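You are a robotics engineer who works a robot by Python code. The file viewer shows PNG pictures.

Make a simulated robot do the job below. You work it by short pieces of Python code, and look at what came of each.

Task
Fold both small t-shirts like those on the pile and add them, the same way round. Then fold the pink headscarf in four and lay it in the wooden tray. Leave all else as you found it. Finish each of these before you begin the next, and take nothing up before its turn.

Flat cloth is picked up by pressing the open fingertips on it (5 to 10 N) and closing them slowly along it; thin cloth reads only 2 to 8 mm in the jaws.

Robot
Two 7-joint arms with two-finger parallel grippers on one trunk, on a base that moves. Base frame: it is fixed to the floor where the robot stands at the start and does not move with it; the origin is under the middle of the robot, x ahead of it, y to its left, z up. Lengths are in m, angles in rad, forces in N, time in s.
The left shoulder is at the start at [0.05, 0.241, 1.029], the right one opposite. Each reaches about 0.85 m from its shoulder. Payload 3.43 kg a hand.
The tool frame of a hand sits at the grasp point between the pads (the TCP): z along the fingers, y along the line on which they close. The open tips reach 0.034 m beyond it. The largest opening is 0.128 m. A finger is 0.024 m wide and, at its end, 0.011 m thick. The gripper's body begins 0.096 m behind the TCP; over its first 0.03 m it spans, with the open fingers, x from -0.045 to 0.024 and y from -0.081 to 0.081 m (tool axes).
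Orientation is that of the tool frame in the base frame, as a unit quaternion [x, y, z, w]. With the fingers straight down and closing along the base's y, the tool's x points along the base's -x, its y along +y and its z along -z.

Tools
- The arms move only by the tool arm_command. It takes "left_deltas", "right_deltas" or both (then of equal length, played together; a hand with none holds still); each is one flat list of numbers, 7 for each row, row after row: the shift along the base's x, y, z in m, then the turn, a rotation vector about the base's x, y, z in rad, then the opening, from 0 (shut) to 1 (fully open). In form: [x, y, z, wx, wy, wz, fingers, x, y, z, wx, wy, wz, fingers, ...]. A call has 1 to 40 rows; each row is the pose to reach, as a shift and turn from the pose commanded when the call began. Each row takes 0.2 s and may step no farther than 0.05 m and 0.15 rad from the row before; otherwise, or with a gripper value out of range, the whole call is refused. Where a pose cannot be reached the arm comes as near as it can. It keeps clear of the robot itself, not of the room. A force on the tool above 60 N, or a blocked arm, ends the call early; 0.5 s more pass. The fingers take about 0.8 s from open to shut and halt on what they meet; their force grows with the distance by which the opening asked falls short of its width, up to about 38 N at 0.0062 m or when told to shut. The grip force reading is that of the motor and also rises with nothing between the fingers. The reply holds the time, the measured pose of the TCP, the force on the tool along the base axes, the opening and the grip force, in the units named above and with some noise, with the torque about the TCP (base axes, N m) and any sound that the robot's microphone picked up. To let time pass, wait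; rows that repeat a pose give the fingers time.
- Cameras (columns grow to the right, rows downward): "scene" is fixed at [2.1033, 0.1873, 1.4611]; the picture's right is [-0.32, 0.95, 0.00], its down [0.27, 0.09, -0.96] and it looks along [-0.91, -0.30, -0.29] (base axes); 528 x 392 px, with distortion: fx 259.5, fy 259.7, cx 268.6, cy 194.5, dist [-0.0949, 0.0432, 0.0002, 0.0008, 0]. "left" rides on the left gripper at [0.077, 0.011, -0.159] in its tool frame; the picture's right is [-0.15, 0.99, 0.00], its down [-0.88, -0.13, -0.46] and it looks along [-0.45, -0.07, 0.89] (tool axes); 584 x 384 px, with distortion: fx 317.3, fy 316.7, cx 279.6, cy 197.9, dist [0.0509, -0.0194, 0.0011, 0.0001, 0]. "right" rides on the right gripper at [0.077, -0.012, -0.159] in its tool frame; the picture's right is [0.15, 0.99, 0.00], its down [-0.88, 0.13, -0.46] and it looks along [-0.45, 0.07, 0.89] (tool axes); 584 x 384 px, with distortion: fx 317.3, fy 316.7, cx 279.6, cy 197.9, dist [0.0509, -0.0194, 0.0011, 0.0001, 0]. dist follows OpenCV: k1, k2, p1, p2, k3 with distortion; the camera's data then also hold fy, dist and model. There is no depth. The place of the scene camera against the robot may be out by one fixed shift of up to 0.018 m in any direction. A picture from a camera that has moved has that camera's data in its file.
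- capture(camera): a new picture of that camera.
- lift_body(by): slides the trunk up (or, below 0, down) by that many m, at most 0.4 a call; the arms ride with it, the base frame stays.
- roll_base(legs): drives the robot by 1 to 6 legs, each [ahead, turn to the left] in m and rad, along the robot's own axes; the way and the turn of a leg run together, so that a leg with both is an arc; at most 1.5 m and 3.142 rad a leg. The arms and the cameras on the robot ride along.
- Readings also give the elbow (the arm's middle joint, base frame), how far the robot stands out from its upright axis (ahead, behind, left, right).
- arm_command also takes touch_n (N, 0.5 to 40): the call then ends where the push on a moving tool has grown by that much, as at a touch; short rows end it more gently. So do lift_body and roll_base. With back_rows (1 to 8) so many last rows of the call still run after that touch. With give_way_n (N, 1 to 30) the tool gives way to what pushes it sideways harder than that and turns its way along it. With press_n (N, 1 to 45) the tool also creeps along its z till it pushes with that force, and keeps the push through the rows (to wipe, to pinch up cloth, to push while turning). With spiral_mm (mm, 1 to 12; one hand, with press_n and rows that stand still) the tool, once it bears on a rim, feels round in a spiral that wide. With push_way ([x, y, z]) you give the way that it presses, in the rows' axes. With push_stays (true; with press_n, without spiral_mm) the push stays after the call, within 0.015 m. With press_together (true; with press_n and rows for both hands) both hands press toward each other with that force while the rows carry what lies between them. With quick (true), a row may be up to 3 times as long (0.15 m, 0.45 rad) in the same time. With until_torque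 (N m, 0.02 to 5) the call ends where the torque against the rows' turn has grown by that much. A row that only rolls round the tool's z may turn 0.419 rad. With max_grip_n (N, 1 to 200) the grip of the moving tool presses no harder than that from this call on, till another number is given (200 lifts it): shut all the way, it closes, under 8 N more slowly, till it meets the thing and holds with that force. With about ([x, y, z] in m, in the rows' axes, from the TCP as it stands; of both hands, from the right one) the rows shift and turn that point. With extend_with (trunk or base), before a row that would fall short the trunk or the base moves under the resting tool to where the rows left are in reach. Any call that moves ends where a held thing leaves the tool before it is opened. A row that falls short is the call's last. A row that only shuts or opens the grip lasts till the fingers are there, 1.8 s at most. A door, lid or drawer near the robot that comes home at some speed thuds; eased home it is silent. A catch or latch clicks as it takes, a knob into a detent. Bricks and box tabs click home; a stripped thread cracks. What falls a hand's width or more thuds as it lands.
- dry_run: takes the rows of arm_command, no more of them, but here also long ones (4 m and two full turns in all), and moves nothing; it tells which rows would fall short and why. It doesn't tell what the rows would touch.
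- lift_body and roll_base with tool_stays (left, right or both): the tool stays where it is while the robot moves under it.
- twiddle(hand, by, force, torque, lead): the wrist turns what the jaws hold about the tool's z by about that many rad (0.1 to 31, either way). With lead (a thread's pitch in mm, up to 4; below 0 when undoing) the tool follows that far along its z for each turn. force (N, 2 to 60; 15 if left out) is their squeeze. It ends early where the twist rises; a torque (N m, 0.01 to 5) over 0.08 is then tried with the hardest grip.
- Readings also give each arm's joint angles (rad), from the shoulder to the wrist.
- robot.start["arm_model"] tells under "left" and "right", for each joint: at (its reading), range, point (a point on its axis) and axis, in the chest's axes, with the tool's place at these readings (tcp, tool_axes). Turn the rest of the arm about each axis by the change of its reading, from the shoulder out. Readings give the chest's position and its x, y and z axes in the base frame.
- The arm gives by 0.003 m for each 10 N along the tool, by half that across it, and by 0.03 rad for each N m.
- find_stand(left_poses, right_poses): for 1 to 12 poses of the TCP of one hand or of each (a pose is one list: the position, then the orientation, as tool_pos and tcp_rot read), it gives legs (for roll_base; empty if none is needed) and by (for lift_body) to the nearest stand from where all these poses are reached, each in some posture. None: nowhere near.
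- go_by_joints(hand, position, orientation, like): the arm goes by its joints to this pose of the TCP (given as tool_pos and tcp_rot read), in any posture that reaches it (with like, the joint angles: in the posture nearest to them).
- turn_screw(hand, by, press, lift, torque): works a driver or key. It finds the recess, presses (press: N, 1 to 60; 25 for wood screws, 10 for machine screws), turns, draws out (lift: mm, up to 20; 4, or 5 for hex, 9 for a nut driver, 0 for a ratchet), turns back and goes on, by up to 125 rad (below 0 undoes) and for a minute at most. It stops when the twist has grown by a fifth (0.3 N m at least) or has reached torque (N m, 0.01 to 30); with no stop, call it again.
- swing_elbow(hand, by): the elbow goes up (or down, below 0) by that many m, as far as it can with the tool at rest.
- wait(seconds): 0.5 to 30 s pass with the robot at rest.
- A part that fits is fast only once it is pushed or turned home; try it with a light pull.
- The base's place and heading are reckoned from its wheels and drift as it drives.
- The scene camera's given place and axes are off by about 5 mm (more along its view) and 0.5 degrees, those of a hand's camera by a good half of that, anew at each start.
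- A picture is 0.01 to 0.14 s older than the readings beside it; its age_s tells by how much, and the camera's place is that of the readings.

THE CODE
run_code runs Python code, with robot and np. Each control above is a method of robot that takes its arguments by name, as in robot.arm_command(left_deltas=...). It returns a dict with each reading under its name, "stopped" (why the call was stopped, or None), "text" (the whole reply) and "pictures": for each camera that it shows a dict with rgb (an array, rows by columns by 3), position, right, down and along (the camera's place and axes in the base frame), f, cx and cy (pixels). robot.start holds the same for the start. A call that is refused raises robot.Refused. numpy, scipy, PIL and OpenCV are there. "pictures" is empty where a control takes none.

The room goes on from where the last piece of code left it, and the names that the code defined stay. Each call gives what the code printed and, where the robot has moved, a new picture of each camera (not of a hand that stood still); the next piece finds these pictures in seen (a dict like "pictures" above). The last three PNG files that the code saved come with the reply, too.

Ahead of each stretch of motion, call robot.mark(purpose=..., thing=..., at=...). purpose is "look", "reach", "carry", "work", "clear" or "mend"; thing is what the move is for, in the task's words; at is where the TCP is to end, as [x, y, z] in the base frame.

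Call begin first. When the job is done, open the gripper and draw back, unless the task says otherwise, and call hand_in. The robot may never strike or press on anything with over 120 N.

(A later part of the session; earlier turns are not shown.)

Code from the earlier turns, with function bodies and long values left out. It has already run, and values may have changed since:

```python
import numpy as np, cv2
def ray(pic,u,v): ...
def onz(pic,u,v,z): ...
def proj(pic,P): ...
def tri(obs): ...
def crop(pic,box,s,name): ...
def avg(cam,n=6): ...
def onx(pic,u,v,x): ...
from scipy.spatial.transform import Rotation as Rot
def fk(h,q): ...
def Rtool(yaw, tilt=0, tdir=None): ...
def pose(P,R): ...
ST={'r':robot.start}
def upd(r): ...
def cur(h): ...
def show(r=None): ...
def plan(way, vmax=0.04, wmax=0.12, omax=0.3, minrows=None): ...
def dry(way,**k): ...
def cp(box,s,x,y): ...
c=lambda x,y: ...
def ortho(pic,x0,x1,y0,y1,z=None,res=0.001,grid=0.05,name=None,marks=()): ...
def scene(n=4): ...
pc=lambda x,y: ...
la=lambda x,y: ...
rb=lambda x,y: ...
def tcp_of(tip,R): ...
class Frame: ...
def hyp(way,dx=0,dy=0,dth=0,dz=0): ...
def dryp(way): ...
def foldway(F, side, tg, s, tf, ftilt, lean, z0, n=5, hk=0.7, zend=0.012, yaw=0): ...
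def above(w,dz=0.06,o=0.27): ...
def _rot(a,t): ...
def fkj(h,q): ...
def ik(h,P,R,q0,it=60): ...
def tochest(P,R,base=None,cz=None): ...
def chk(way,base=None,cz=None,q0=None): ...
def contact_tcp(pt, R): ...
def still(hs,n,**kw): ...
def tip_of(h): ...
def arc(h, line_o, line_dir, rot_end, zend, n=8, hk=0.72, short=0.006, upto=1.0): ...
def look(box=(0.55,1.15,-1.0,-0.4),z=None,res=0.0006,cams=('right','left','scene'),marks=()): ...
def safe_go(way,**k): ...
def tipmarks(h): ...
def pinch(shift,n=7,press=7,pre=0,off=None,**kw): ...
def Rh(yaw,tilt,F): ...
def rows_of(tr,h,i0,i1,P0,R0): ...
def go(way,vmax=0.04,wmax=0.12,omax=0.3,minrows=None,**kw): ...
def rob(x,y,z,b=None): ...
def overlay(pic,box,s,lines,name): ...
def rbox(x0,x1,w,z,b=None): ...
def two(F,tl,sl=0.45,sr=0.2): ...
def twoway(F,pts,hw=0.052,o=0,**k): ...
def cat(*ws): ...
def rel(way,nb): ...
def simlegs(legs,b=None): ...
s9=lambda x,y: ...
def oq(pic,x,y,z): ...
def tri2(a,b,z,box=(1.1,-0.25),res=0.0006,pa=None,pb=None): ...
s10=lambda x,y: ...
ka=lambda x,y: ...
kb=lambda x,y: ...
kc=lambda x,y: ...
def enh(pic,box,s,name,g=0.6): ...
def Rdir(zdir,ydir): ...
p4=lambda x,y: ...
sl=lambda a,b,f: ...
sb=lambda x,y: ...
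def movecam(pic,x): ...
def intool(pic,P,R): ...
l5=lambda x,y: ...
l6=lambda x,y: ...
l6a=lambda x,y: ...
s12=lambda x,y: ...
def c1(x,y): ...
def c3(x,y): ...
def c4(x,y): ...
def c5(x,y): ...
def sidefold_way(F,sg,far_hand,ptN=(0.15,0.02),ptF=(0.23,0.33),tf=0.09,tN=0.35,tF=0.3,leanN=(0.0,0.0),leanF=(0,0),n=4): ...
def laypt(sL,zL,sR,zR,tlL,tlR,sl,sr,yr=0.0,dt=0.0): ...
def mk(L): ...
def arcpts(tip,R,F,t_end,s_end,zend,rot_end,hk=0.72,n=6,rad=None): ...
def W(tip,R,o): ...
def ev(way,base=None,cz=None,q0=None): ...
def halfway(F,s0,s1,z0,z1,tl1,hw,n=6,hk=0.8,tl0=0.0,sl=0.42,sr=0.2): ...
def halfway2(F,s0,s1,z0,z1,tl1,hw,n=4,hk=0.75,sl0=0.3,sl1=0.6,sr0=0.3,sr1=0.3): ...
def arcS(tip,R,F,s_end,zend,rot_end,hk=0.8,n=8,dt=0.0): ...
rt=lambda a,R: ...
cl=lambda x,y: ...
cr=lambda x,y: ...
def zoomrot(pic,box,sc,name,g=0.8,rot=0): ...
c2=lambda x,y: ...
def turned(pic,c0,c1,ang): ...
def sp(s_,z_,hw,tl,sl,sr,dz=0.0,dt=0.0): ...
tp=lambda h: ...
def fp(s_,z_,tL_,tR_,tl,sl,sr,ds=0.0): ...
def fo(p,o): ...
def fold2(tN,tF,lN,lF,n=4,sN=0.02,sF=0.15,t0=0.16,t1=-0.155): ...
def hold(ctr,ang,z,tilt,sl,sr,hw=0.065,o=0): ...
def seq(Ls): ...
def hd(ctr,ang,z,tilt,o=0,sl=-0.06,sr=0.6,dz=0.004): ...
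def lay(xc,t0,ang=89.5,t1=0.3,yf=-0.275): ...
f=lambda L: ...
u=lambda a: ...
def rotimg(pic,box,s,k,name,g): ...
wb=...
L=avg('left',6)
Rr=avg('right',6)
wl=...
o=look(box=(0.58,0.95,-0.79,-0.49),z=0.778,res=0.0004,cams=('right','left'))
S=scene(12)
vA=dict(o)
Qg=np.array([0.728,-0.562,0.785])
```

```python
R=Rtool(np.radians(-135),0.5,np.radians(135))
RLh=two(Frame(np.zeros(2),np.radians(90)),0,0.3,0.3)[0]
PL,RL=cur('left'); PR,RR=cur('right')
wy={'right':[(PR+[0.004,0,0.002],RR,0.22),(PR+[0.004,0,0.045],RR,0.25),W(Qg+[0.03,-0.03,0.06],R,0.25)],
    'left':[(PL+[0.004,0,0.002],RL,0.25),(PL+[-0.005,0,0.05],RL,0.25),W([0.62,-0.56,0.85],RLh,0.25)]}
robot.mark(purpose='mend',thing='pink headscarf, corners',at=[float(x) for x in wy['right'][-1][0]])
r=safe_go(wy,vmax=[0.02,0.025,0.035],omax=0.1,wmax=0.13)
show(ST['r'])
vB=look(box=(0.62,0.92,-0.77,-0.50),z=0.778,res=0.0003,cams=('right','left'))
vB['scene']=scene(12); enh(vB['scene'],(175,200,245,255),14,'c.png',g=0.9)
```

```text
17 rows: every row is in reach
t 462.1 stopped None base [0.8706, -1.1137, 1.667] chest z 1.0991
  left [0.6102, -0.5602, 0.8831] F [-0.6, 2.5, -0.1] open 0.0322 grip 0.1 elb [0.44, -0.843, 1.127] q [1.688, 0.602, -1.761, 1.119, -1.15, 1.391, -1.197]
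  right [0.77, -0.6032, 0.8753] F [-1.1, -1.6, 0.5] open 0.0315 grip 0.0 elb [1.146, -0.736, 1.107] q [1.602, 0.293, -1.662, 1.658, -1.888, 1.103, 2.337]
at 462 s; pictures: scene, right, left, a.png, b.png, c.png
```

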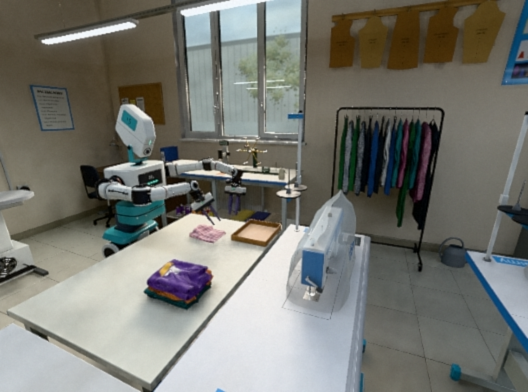

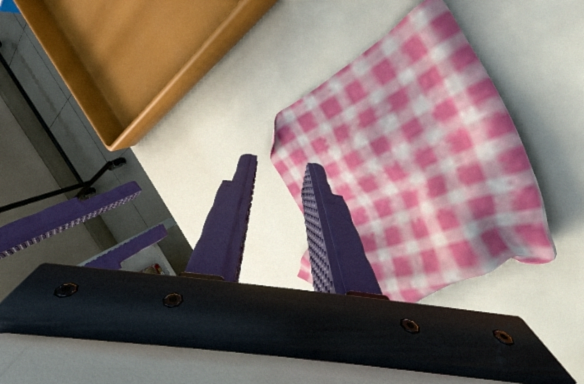

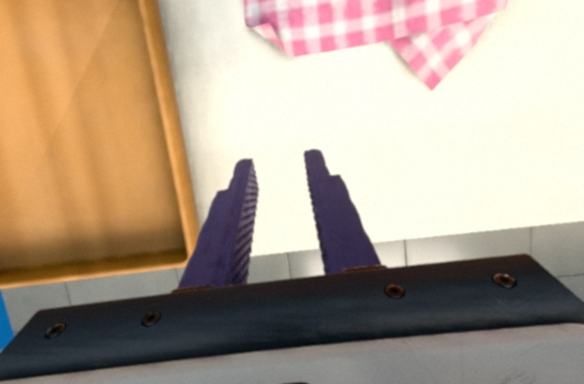

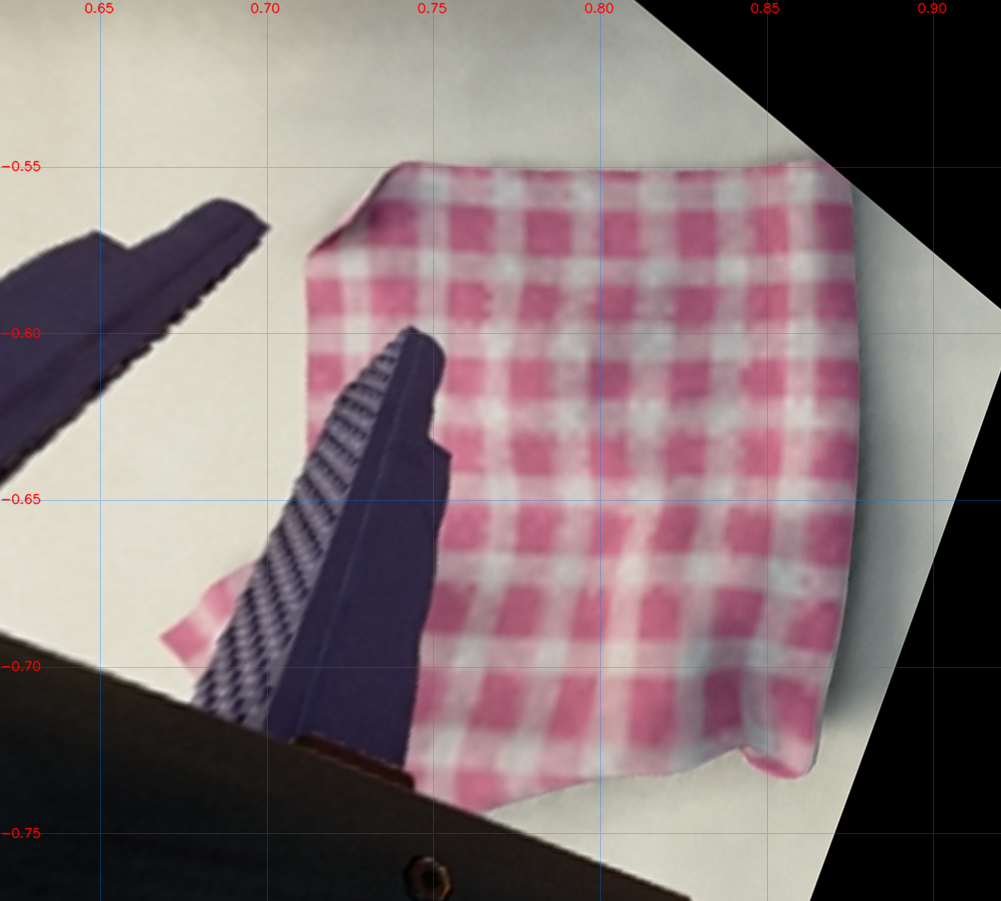

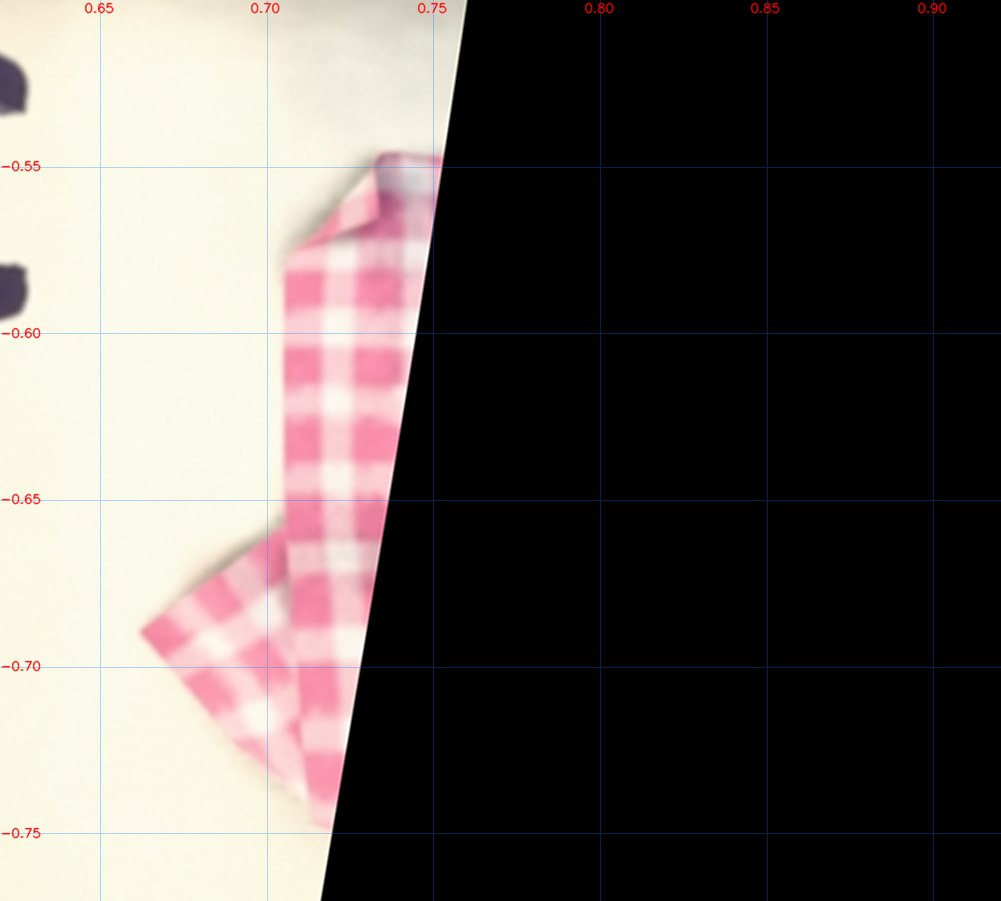

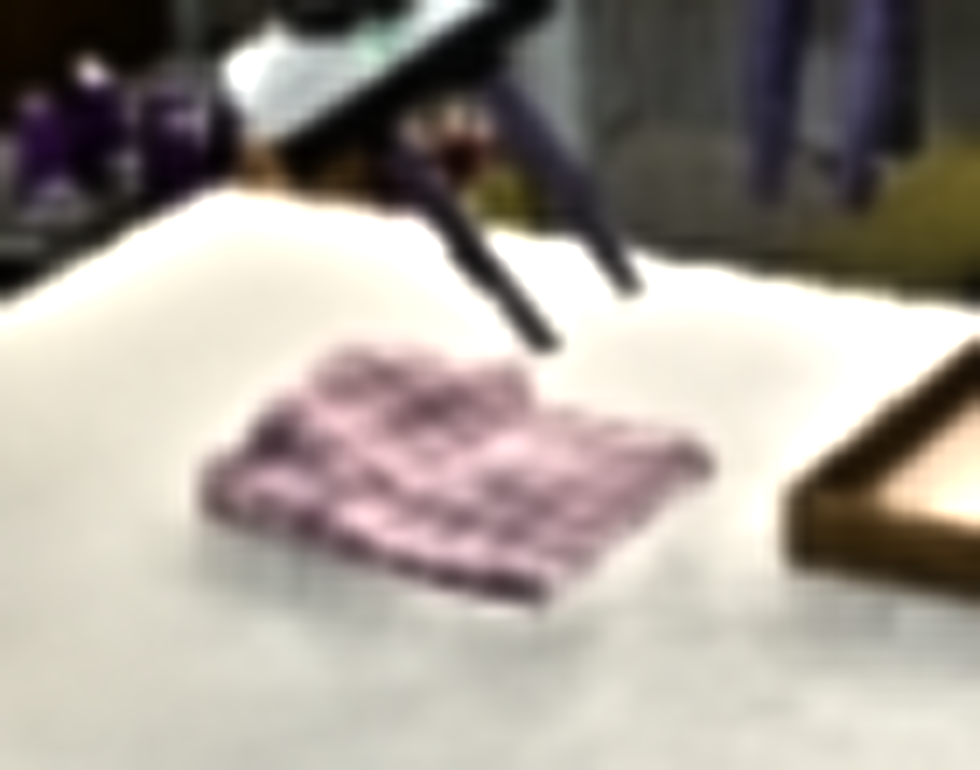

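```python
enh(vB['left'],(235,0,315,70),12,'a.png',g=1.4)
enh(vB['right'],(255,95,315,170),12,'b.png',g=0.9)
enh(vB['left'],(370,0,520,100),7,'c.png',g=1.4)
print(vB['left']['position'],vB['right']['position'],vA['left']['position'])
```

```text
[ 0.637  -0.5708  1.0587] [ 0.8723 -0.5951  1.0205] [ 0.8823 -0.663   0.9812]
at 462 s; pictures: a.png, b.png, c.png
```

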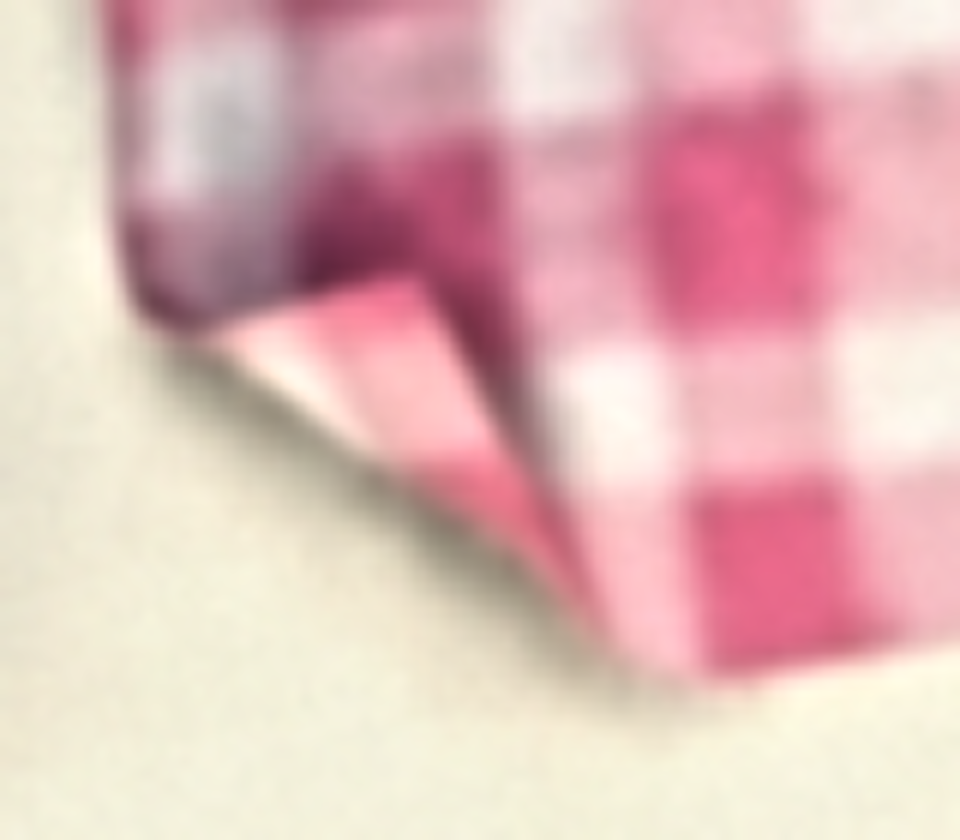

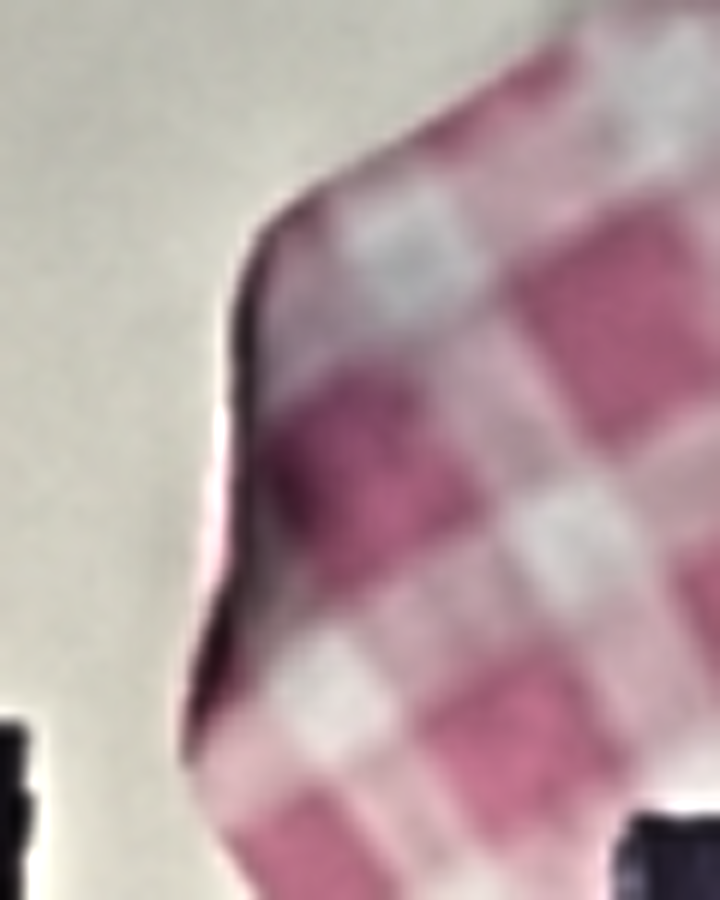

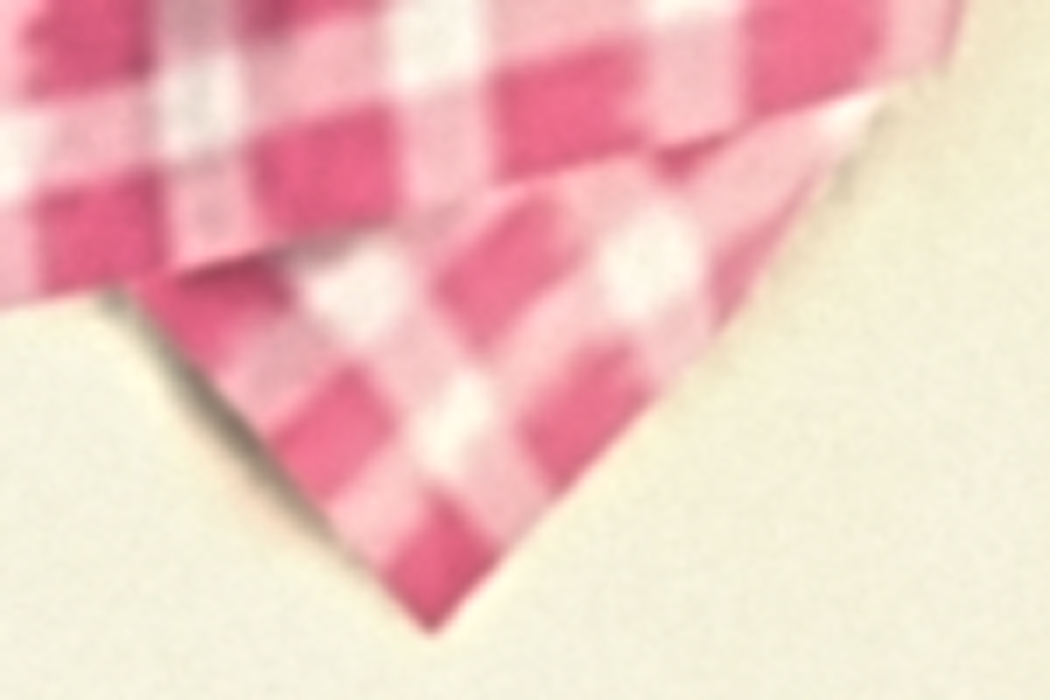

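```python
l,rr=vB['left'],vB['right']
print('tip',tri([(l,269.5,22.4),(rr,274.1,133.7)]))
print('h1',tri([(l,247,25.8),(rr,277,113.7)]))
print('h2',tri([(l,287.8,54.5),(rr,270.3,157.8)]))
print('P',tri([(l,370+432/7-.5,638/7-.5),(rr,298,276),(vA['right'],30+100/5-.5,90+290/5-.5)]))
for n,(u,v) in dict(P=(431.2,90.6),e1=(370+130/7,290/7),e2=(370+715/7,330/7)).items(): print(n,onz(l,u,v,0.772))
print(tip_of('right'),cur('right')[1].as_matrix())
```

```text
tip (array([ 0.7318, -0.5637,  0.7832]), [array([-2.2,  0. ]), array([0.9, 1.9])])
h1 (array([ 0.7366, -0.5466,  0.7692]), [array([0.7, 0. ]), array([-0.3, -0.6])])
h2 (array([ 0.7088, -0.5767,  0.7721]), [array([-0.2,  0. ]), array([0.1, 0.2])])
P (array([ 0.6625, -0.6941,  0.7677]), [array([ 0.3, -0.5]), array([ 0.8, -1.9]), array([-3.2,  0.4])])
P [ 0.6618 -0.6919  0.772 ]
e1 [ 0.7058 -0.6601  0.772 ]
e2 [ 0.6906 -0.7254  0.772 ]
[ 0.7584 -0.5917  0.8455] [[ 0.7046  0.6216 -0.3423]
 [ 0.7096 -0.6181  0.3383]
 [-0.0013 -0.4812 -0.8766]]
at 462 s; pictures: none, as the robot has not moved
```

```python
nQ=np.array([np.cos(np.radians(-43)),np.sin(np.radians(-43)),0])
Qc=np.array([0.7245,-0.5605,0.7765])+0.002*nQ
RQ=Rtool(np.radians(-133),0.17,np.radians(137))
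RP=Rtool(np.radians(85),0.35)
def hang(xl,xr,y,z,tl,ang=90,sl=0.43,sr=0.6,o=0,zr=0):
    F=Frame(np.array([(xl+xr)/2,y]),np.radians(ang)); hw=(xr-xl)/2
    RL_,RR_=two(F,tl,sl,sr); RR_=RR_*Rot.from_euler('z',np.pi)
    return {'left':W(F.P(-hw,0,z),RL_,o),'right':W(F.P(hw,0,z+zr),RR_,o)}
Lw=[W([0.63,-0.62,0.85],Rtool(np.radians(140),0.15,np.radians(85)),0.2),W([0.66,-0.70,0.84],RP,0.2),W([0.675,-0.693,0.82],RP,0.2),W([0.68,-0.693,0.775],RP,0.2)]
Rw=[W(Qc+[0.003,-0.003,0.025],RQ,0.2),W(Qc,RQ,0.2),W(Qc+[0.04,0,0.06],RQ,0),W(Qc+[0.04,0,0.06],RQ,0)]
H=seq([hang(0.72,0.90,-0.66,0.95,0,ang=115),hang(0.70,1.02,-0.62,1.14,0.3),hang(0.70,1.02,-0.56,1.10,0.5),hang(0.70,1.02,-0.68,0.98,0.3),hang(0.70,1.02,-0.72,0.90,0.0),hang(0.70,1.02,-0.56,0.79,-0.1)])
wy={'left':Lw+H['left'],'right':Rw+H['right']}
chk(wy); r=dry(wy)
```

```text
0  l e=0.000 mg=0.69(j6) q=[ 1.8  0.7 -1.9  1.7 -1.5  1.3 -1.4] r e=0.000 mg=0.30(j2) q=[ 1.6 -0.1 -1.7  0.9 -1.6  1.3  1.9] d=0.121
1  l e=0.000 mg=0.25(j4) q=[ 1.9  0.9 -1.9  2.3 -1.8  1.2 -1.9] r e=0.000 mg=0.27(j2) q=[ 1.5 -0.1 -1.7  0.9 -1.6  1.3  1.9] d=0.159
2  l e=0.000 mg=0.29(j4) q=[ 1.8  0.8 -2.   2.2 -1.9  1.2 -1.8] r e=0.000 mg=0.43(j2) q=[ 1.6  0.  -1.6  1.1 -1.6  1.4  1.9] d=0.170
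3  l e=0.000 mg=0.32(j4) q=[ 1.7  0.8 -2.   2.2 -2.   1.1 -1.8] r e=0.000 mg=0.43(j2) q=[ 1.6  0.  -1.6  1.1 -1.6  1.4  1.9] d=0.178
4  l e=0.000 mg=0.48(j4) q=[ 1.9  0.9 -1.7  2.  -1.3  1.2 -0.1] r e=0.000 mg=0.47(j6) q=[ 1.6  0.6 -1.3  1.4 -1.1  1.5  2.1] d=0.213
5  l e=0.000 mg=0.45(j6) q=[ 2.1  0.7 -1.5  1.5 -1.1  1.6 -0.8] r e=0.000 mg=0.42(j6) q=[ 1.9  1.  -1.1  1.7 -1.1  1.6  2.4] d=0.353
6  l e=0.000 mg=0.71(j6) q=[ 2.   0.8 -1.5  1.5 -1.3  1.3 -0.9] r e=0.000 mg=0.66(j6) q=[ 1.8  1.1 -1.2  1.7 -1.3  1.4  2.3] d=0.353
7  l e=0.000 mg=0.48(j4) q=[ 1.9  1.  -1.6  2.  -1.3  1.2 -0.7] r e=0.000 mg=0.33(j4) q=[ 1.6  1.4 -1.2  2.2 -1.2  1.2  2.4] d=0.353
8  l e=0.000 mg=0.55(j4) q=[ 1.8  1.  -1.7  2.  -1.2  1.3 -0.7] r e=0.000 mg=0.37(j4) q=[ 1.4  1.3 -1.3  2.1 -1.2  1.2  2.4] d=0.353
9  l e=0.000 mg=0.67(j6) q=[ 1.5  0.5 -1.7  1.  -1.1  1.3 -1.2] r e=0.000 mg=0.73(j6) q=[ 1.3  0.8 -1.4  1.3 -1.1  1.3  2. ] d=0.353
71 rows: every row is in reach
at 462 s; pictures: scene
```

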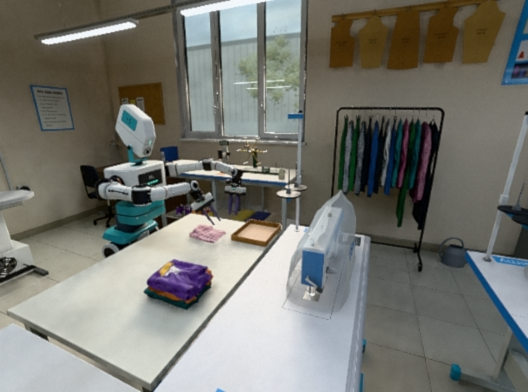

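```python
wy={'left':[W([0.61,-0.66,0.85],Rtool(np.radians(130),0.25,np.radians(70)),0.22),W([0.65,-0.705,0.835],RP,0.2),W([0.665,-0.70,0.825],RP,0.2)],
    'right':[W(Qc+[0.018,-0.015,0.05],Rtool(np.radians(-134),0.33,np.radians(136)),0.22),W(Qc+[0.002,-0.002,0.025],RQ,0.2),W(Qc,RQ,0.2)]}
robot.mark(purpose='mend',thing='pink headscarf, upturned corner',at=[float(x) for x in wy['right'][-1][0]])
r=safe_go(wy,vmax=[0.03,0.02,0.008],wmax=0.13)
show(ST['r']); print(tip_of('right'))
vC=look(box=(0.62,0.82,-0.75,-0.51),z=0.773,res=0.0003,cams=('right','left'))
enh(vC['right'],(210,100,360,220),7,'a.png',g=0.8)
```

```text
17 rows: every row is in reach
t 465.9 stopped None base [0.8706, -1.1137, 1.667] chest z 1.0993
  left [0.664, -0.7108, 0.8571] F [0.1, 1.1, 0.2] open 0.0262 grip 0.1 elb [0.383, -0.901, 1.144] q [1.81, 0.857, -1.913, 2.243, -1.892, 1.222, -1.874]
  right [0.73, -0.5666, 0.8103] F [0.1, -1.0, -1.1] open 0.0255 grip 0.0 elb [1.015, -0.748, 1.077] q [1.503, -0.131, -1.67, 0.871, -1.62, 1.295, 1.864]
[ 0.7259 -0.5625  0.7768]
at 466 s; pictures: scene, right, left, b.png, a.png
```

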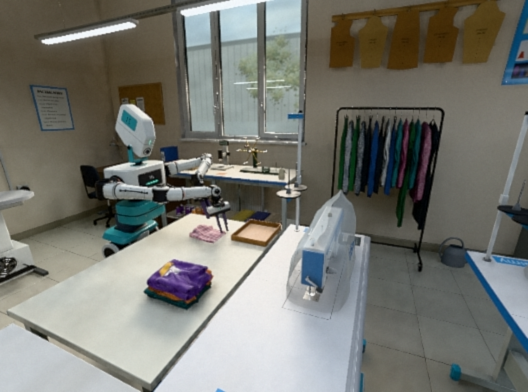

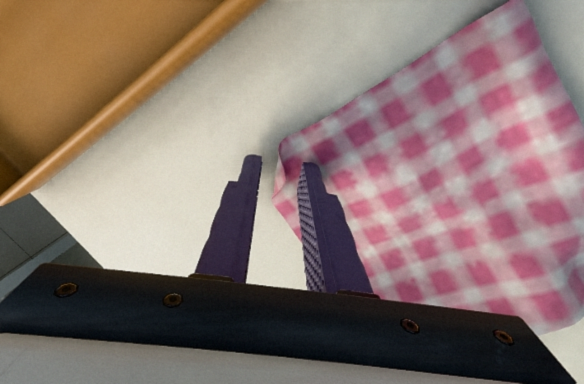

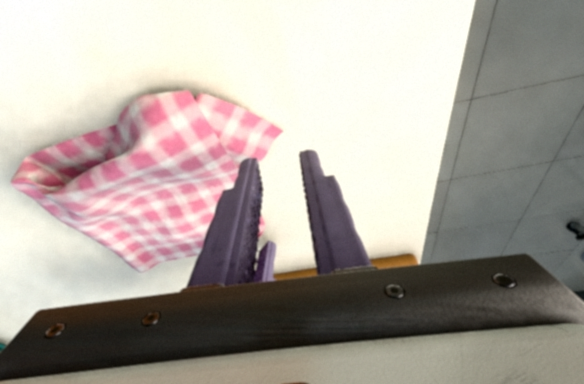

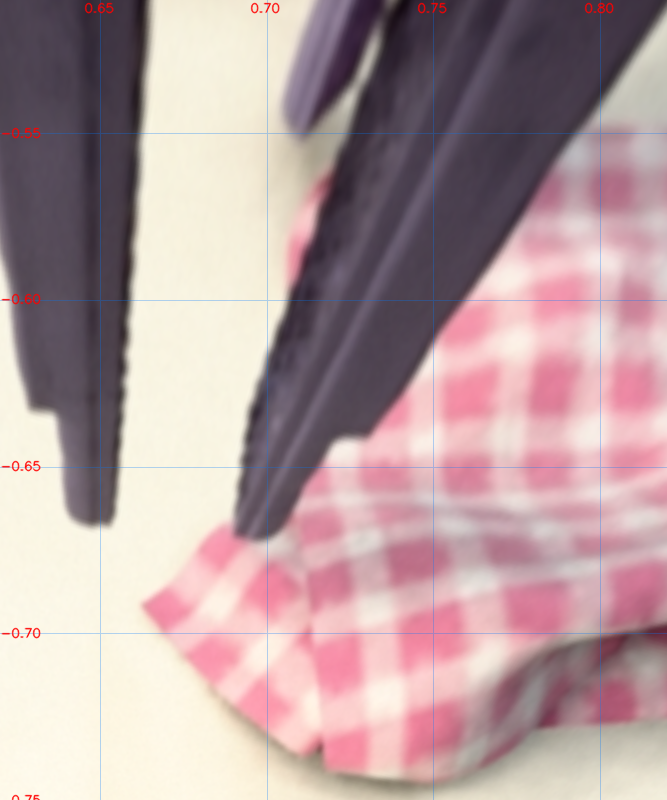

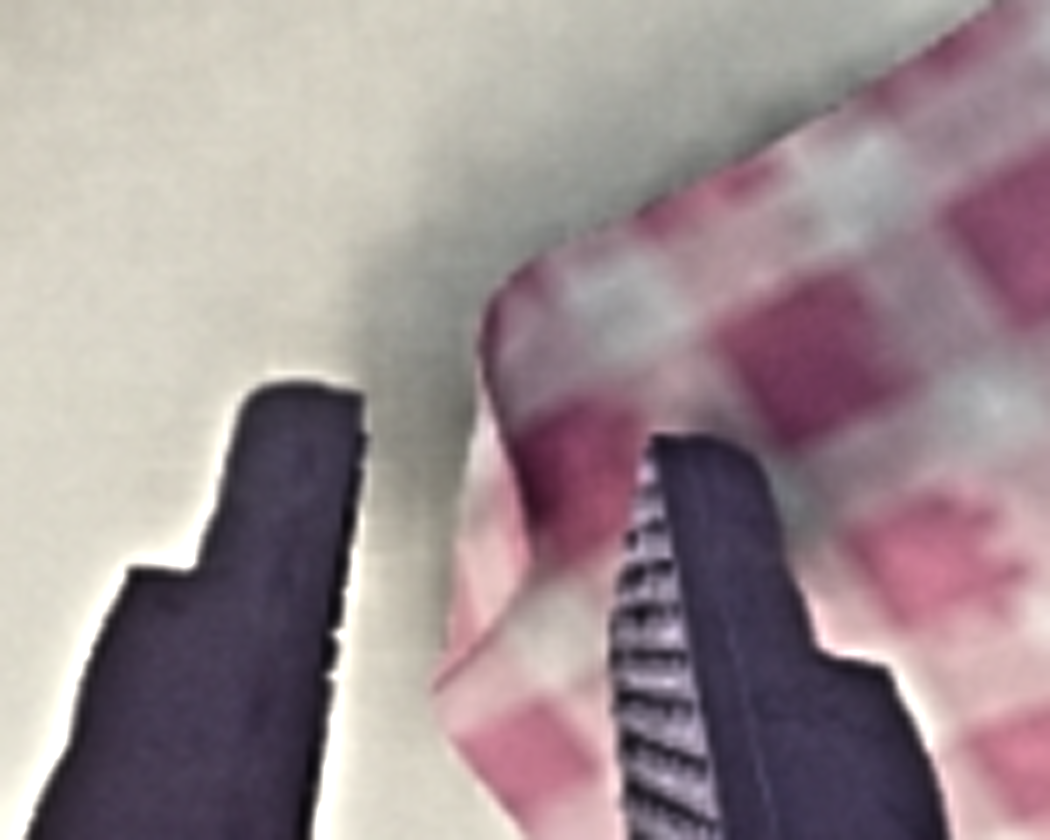

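```python
PR,RR=cur('right')
robot.mark(purpose='mend',thing='pink headscarf, upturned corner',at=[float(x) for x in PR+[0.02,0,0.04]])
r=go({'right':[(PR+[0,0,-0.0015],RR,0.0),(PR+[0,0,-0.0015],RR,0.0)]},omax=0.04,minrows=[5,2])
show(ST['r'])
r=go({'right':[(PR+[0.02,-0.002,0.04],RR,0.0)]},vmax=0.012)
show(ST['r'])
vC=look(box=(0.62,0.92,-0.77,-0.50),z=0.773,res=0.0003,cams=('right','left'))
enh(vC['right'],(180,80,400,250),5,'a.png',g=0.8)
```

```text
t 472.8 stopped None base [0.8706, -1.1137, 1.667] chest z 1.0993
  left [0.6639, -0.7109, 0.8573] F [0.0, 1.0, 0.3] open 0.0262 grip 0.1 elb [0.383, -0.901, 1.144] q [1.81, 0.859, -1.913, 2.243, -1.894, 1.22, -1.874]
  right [0.7294, -0.5661, 0.809] F [0.7, -1.6, 1.1] open 0.0018 grip 37.6 elb [1.014, -0.748, 1.076] q [1.499, -0.134, -1.672, 0.864, -1.621, 1.293, 1.861]
t 474.0 stopped None base [0.8706, -1.1137, 1.667] chest z 1.0993
  left [0.6638, -0.7108, 0.8573] F [0.3, 0.9, 0.0] open 0.0262 grip 0.0 elb [0.383, -0.901, 1.144] q [1.81, 0.859, -1.913, 2.243, -1.892, 1.22, -1.876]
  right [0.7503, -0.5685, 0.8498] F [-1.1, -1.6, 0.0] open 0.0018 grip 38.2 elb [1.043, -0.74, 1.099] q [1.573, -0.04, -1.641, 1.007, -1.593, 1.353, 1.902]
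at 474 s; pictures: scene, right, b.png, a.png
```

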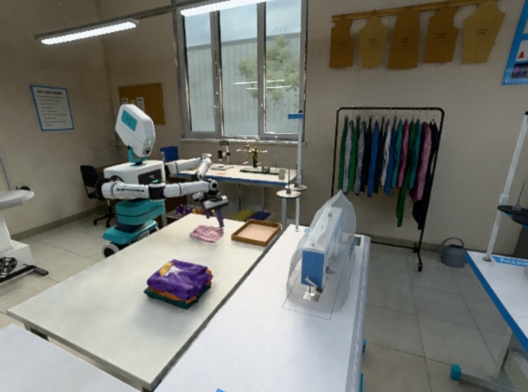

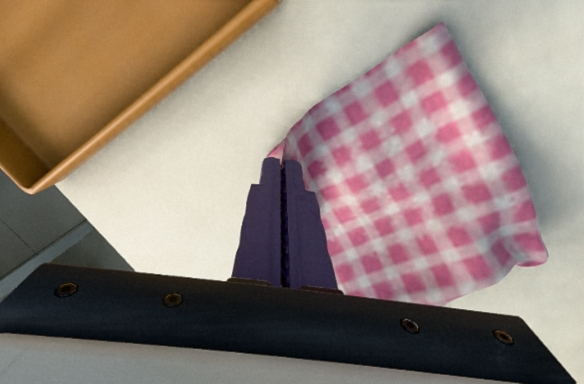

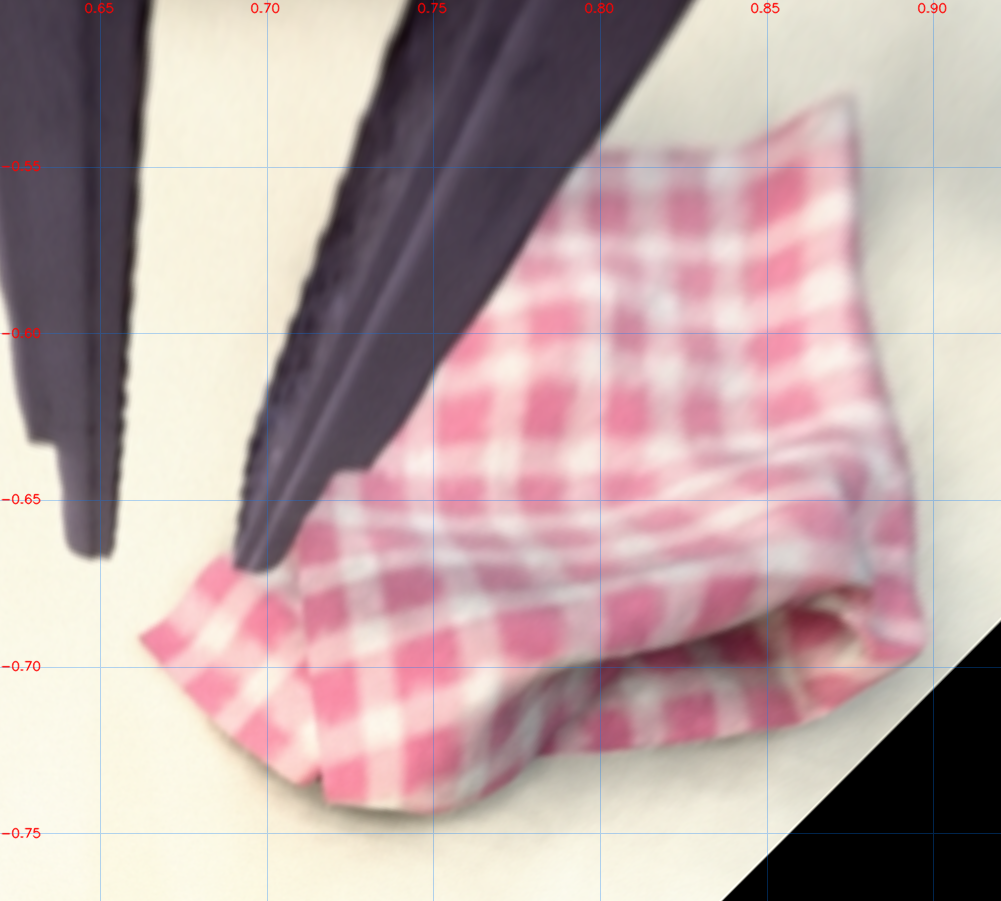

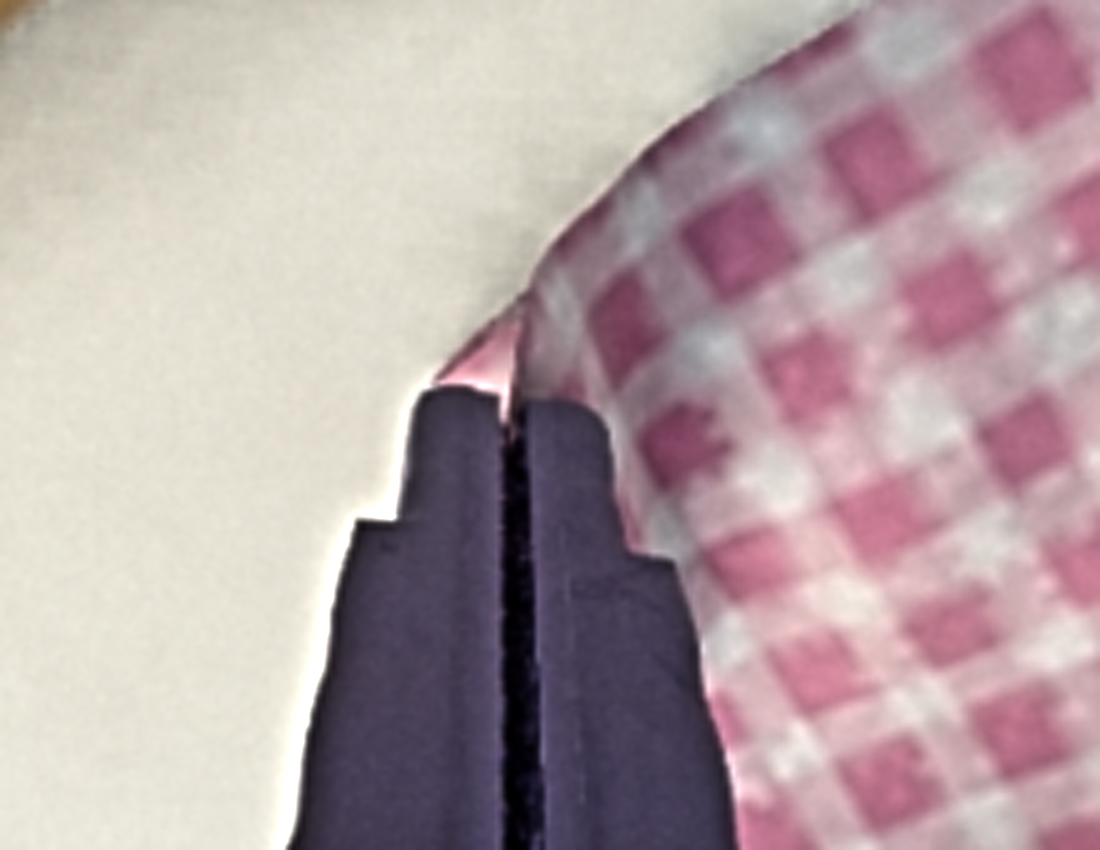

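```python
RP2=Rtool(np.radians(128),-0.3)
RQ2=Rtool(np.radians(-150),0.25,np.radians(170))
wy={'left':[W([0.665,-0.695,0.825],Rtool(np.radians(105),0.05),0.24),W([0.68,-0.688,0.82],RP2,0.27)],
    'right':[W([0.79,-0.585,0.855],Rtool(np.radians(-142),0.2,np.radians(155)),0),W([0.835,-0.615,0.87],RQ2,0)]}
robot.mark(purpose='mend',thing='pink headscarf, second corner',at=[float(x) for x in wy['left'][-1][0]])
r=safe_go(wy,vmax=0.018,wmax=0.12)
show(ST['r'])
vC=look(box=(0.62,0.92,-0.77,-0.50),z=0.773,res=0.0003,cams=('right','left'))
```

```text
9 rows: every row is in reach
t 476.3 stopped None base [0.8706, -1.1137, 1.667] chest z 1.0993
  left [0.674, -0.6807, 0.8523] F [0.0, 0.8, -0.2] open 0.0343 grip 0.0 elb [0.434, -0.847, 1.121] q [1.67, 0.627, -1.785, 1.534, -1.182, 1.464, -1.719]
  right [0.8432, -0.6172, 0.9033] F [-1.7, -0.9, -2.0] open 0.0018 grip 38.1 elb [1.179, -0.743, 1.114] q [1.618, 0.401, -1.534, 1.541, -1.484, 1.377, 2.281]
at 476 s; pictures: scene, right, left, a.png, b.png
```

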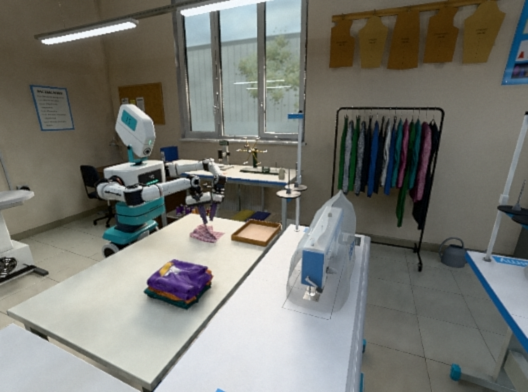

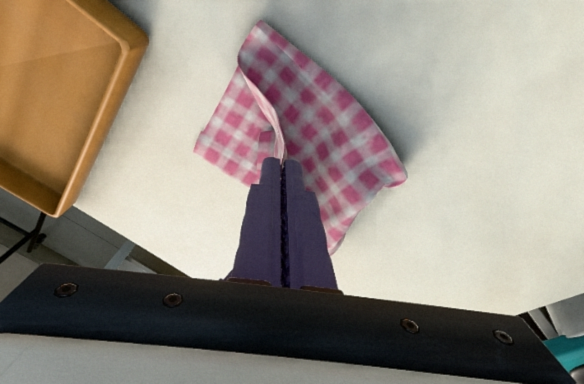

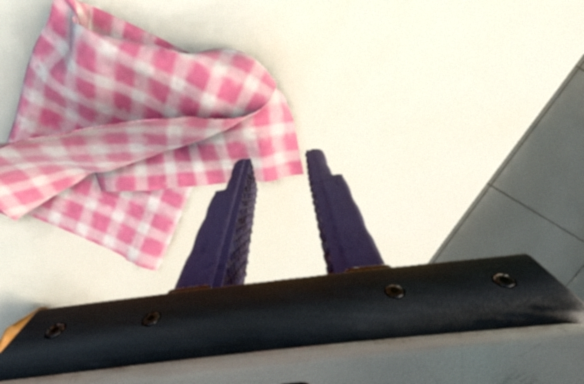

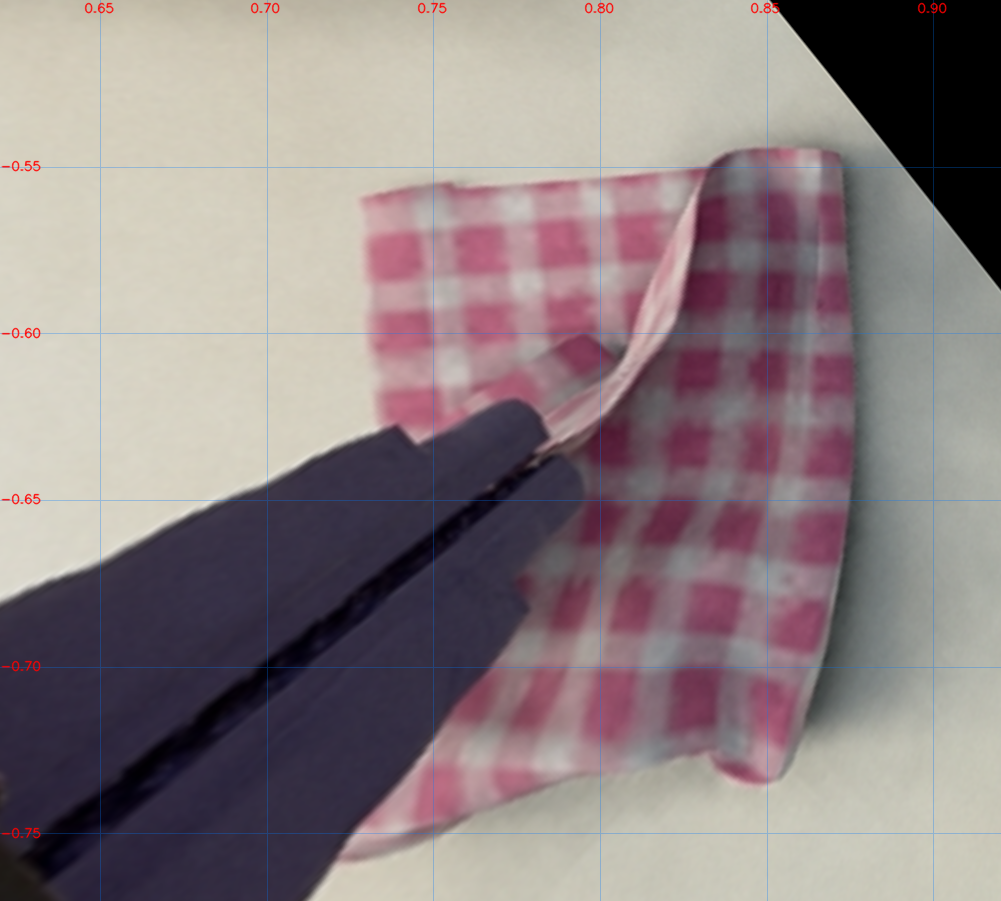

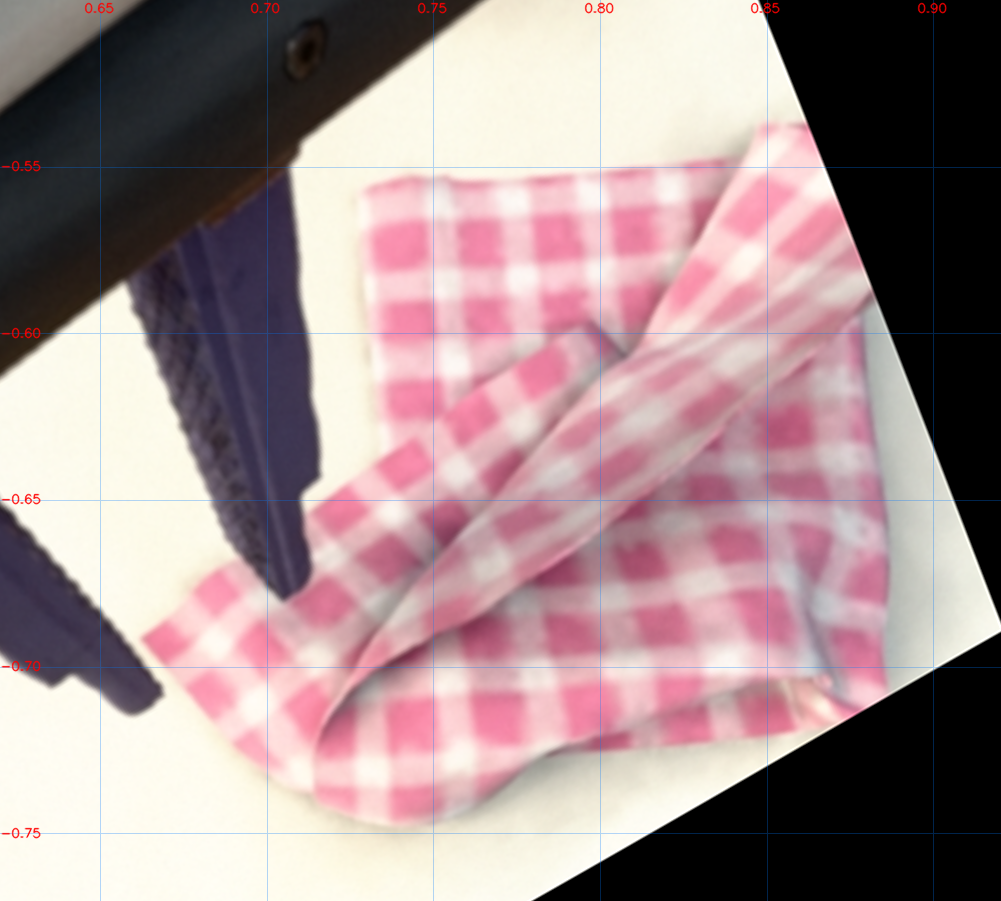

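```python
RP3=Rtool(np.radians(182),-0.3)
wy={'left':[W([0.70,-0.63,0.83],Rtool(np.radians(155),-0.3),0.26),W([0.745,-0.578,0.81],RP3,0.25)],
    'right':[W([0.895,-0.60,0.885],Rtool(np.radians(-115),0.32,np.radians(175)),0),W([0.945,-0.585,0.885],Rtool(np.radians(-75),0.35,np.radians(180)),0)]}
robot.mark(purpose='mend',thing='pink headscarf, second corner',at=[float(x) for x in wy['left'][-1][0]])
r=safe_go(wy,vmax=0.02,wmax=0.13)
show(ST['r'])
vC=look(box=(0.66,0.96,-0.77,-0.50),z=0.772,res=0.0003,cams=('right','left'))
```

```text
11 rows: every row is in reach
t 478.9 stopped None base [0.8706, -1.1137, 1.667] chest z 1.0999
  left [0.7348, -0.5786, 0.8421] F [-0.7, 2.1, -1.3] open 0.0311 grip 0.1 elb [0.485, -0.814, 1.121] q [1.662, 0.431, -1.831, 1.278, -1.194, 1.189, -0.883]
  right [0.9565, -0.5852, 0.916] F [-0.5, -1.1, -3.2] open 0.0018 grip 38.2 elb [1.265, -0.778, 1.094] q [1.536, 0.702, -1.4, 1.546, -1.401, 1.433, 0.679]
at 479 s; pictures: scene, right, left, a.png, b.png
```

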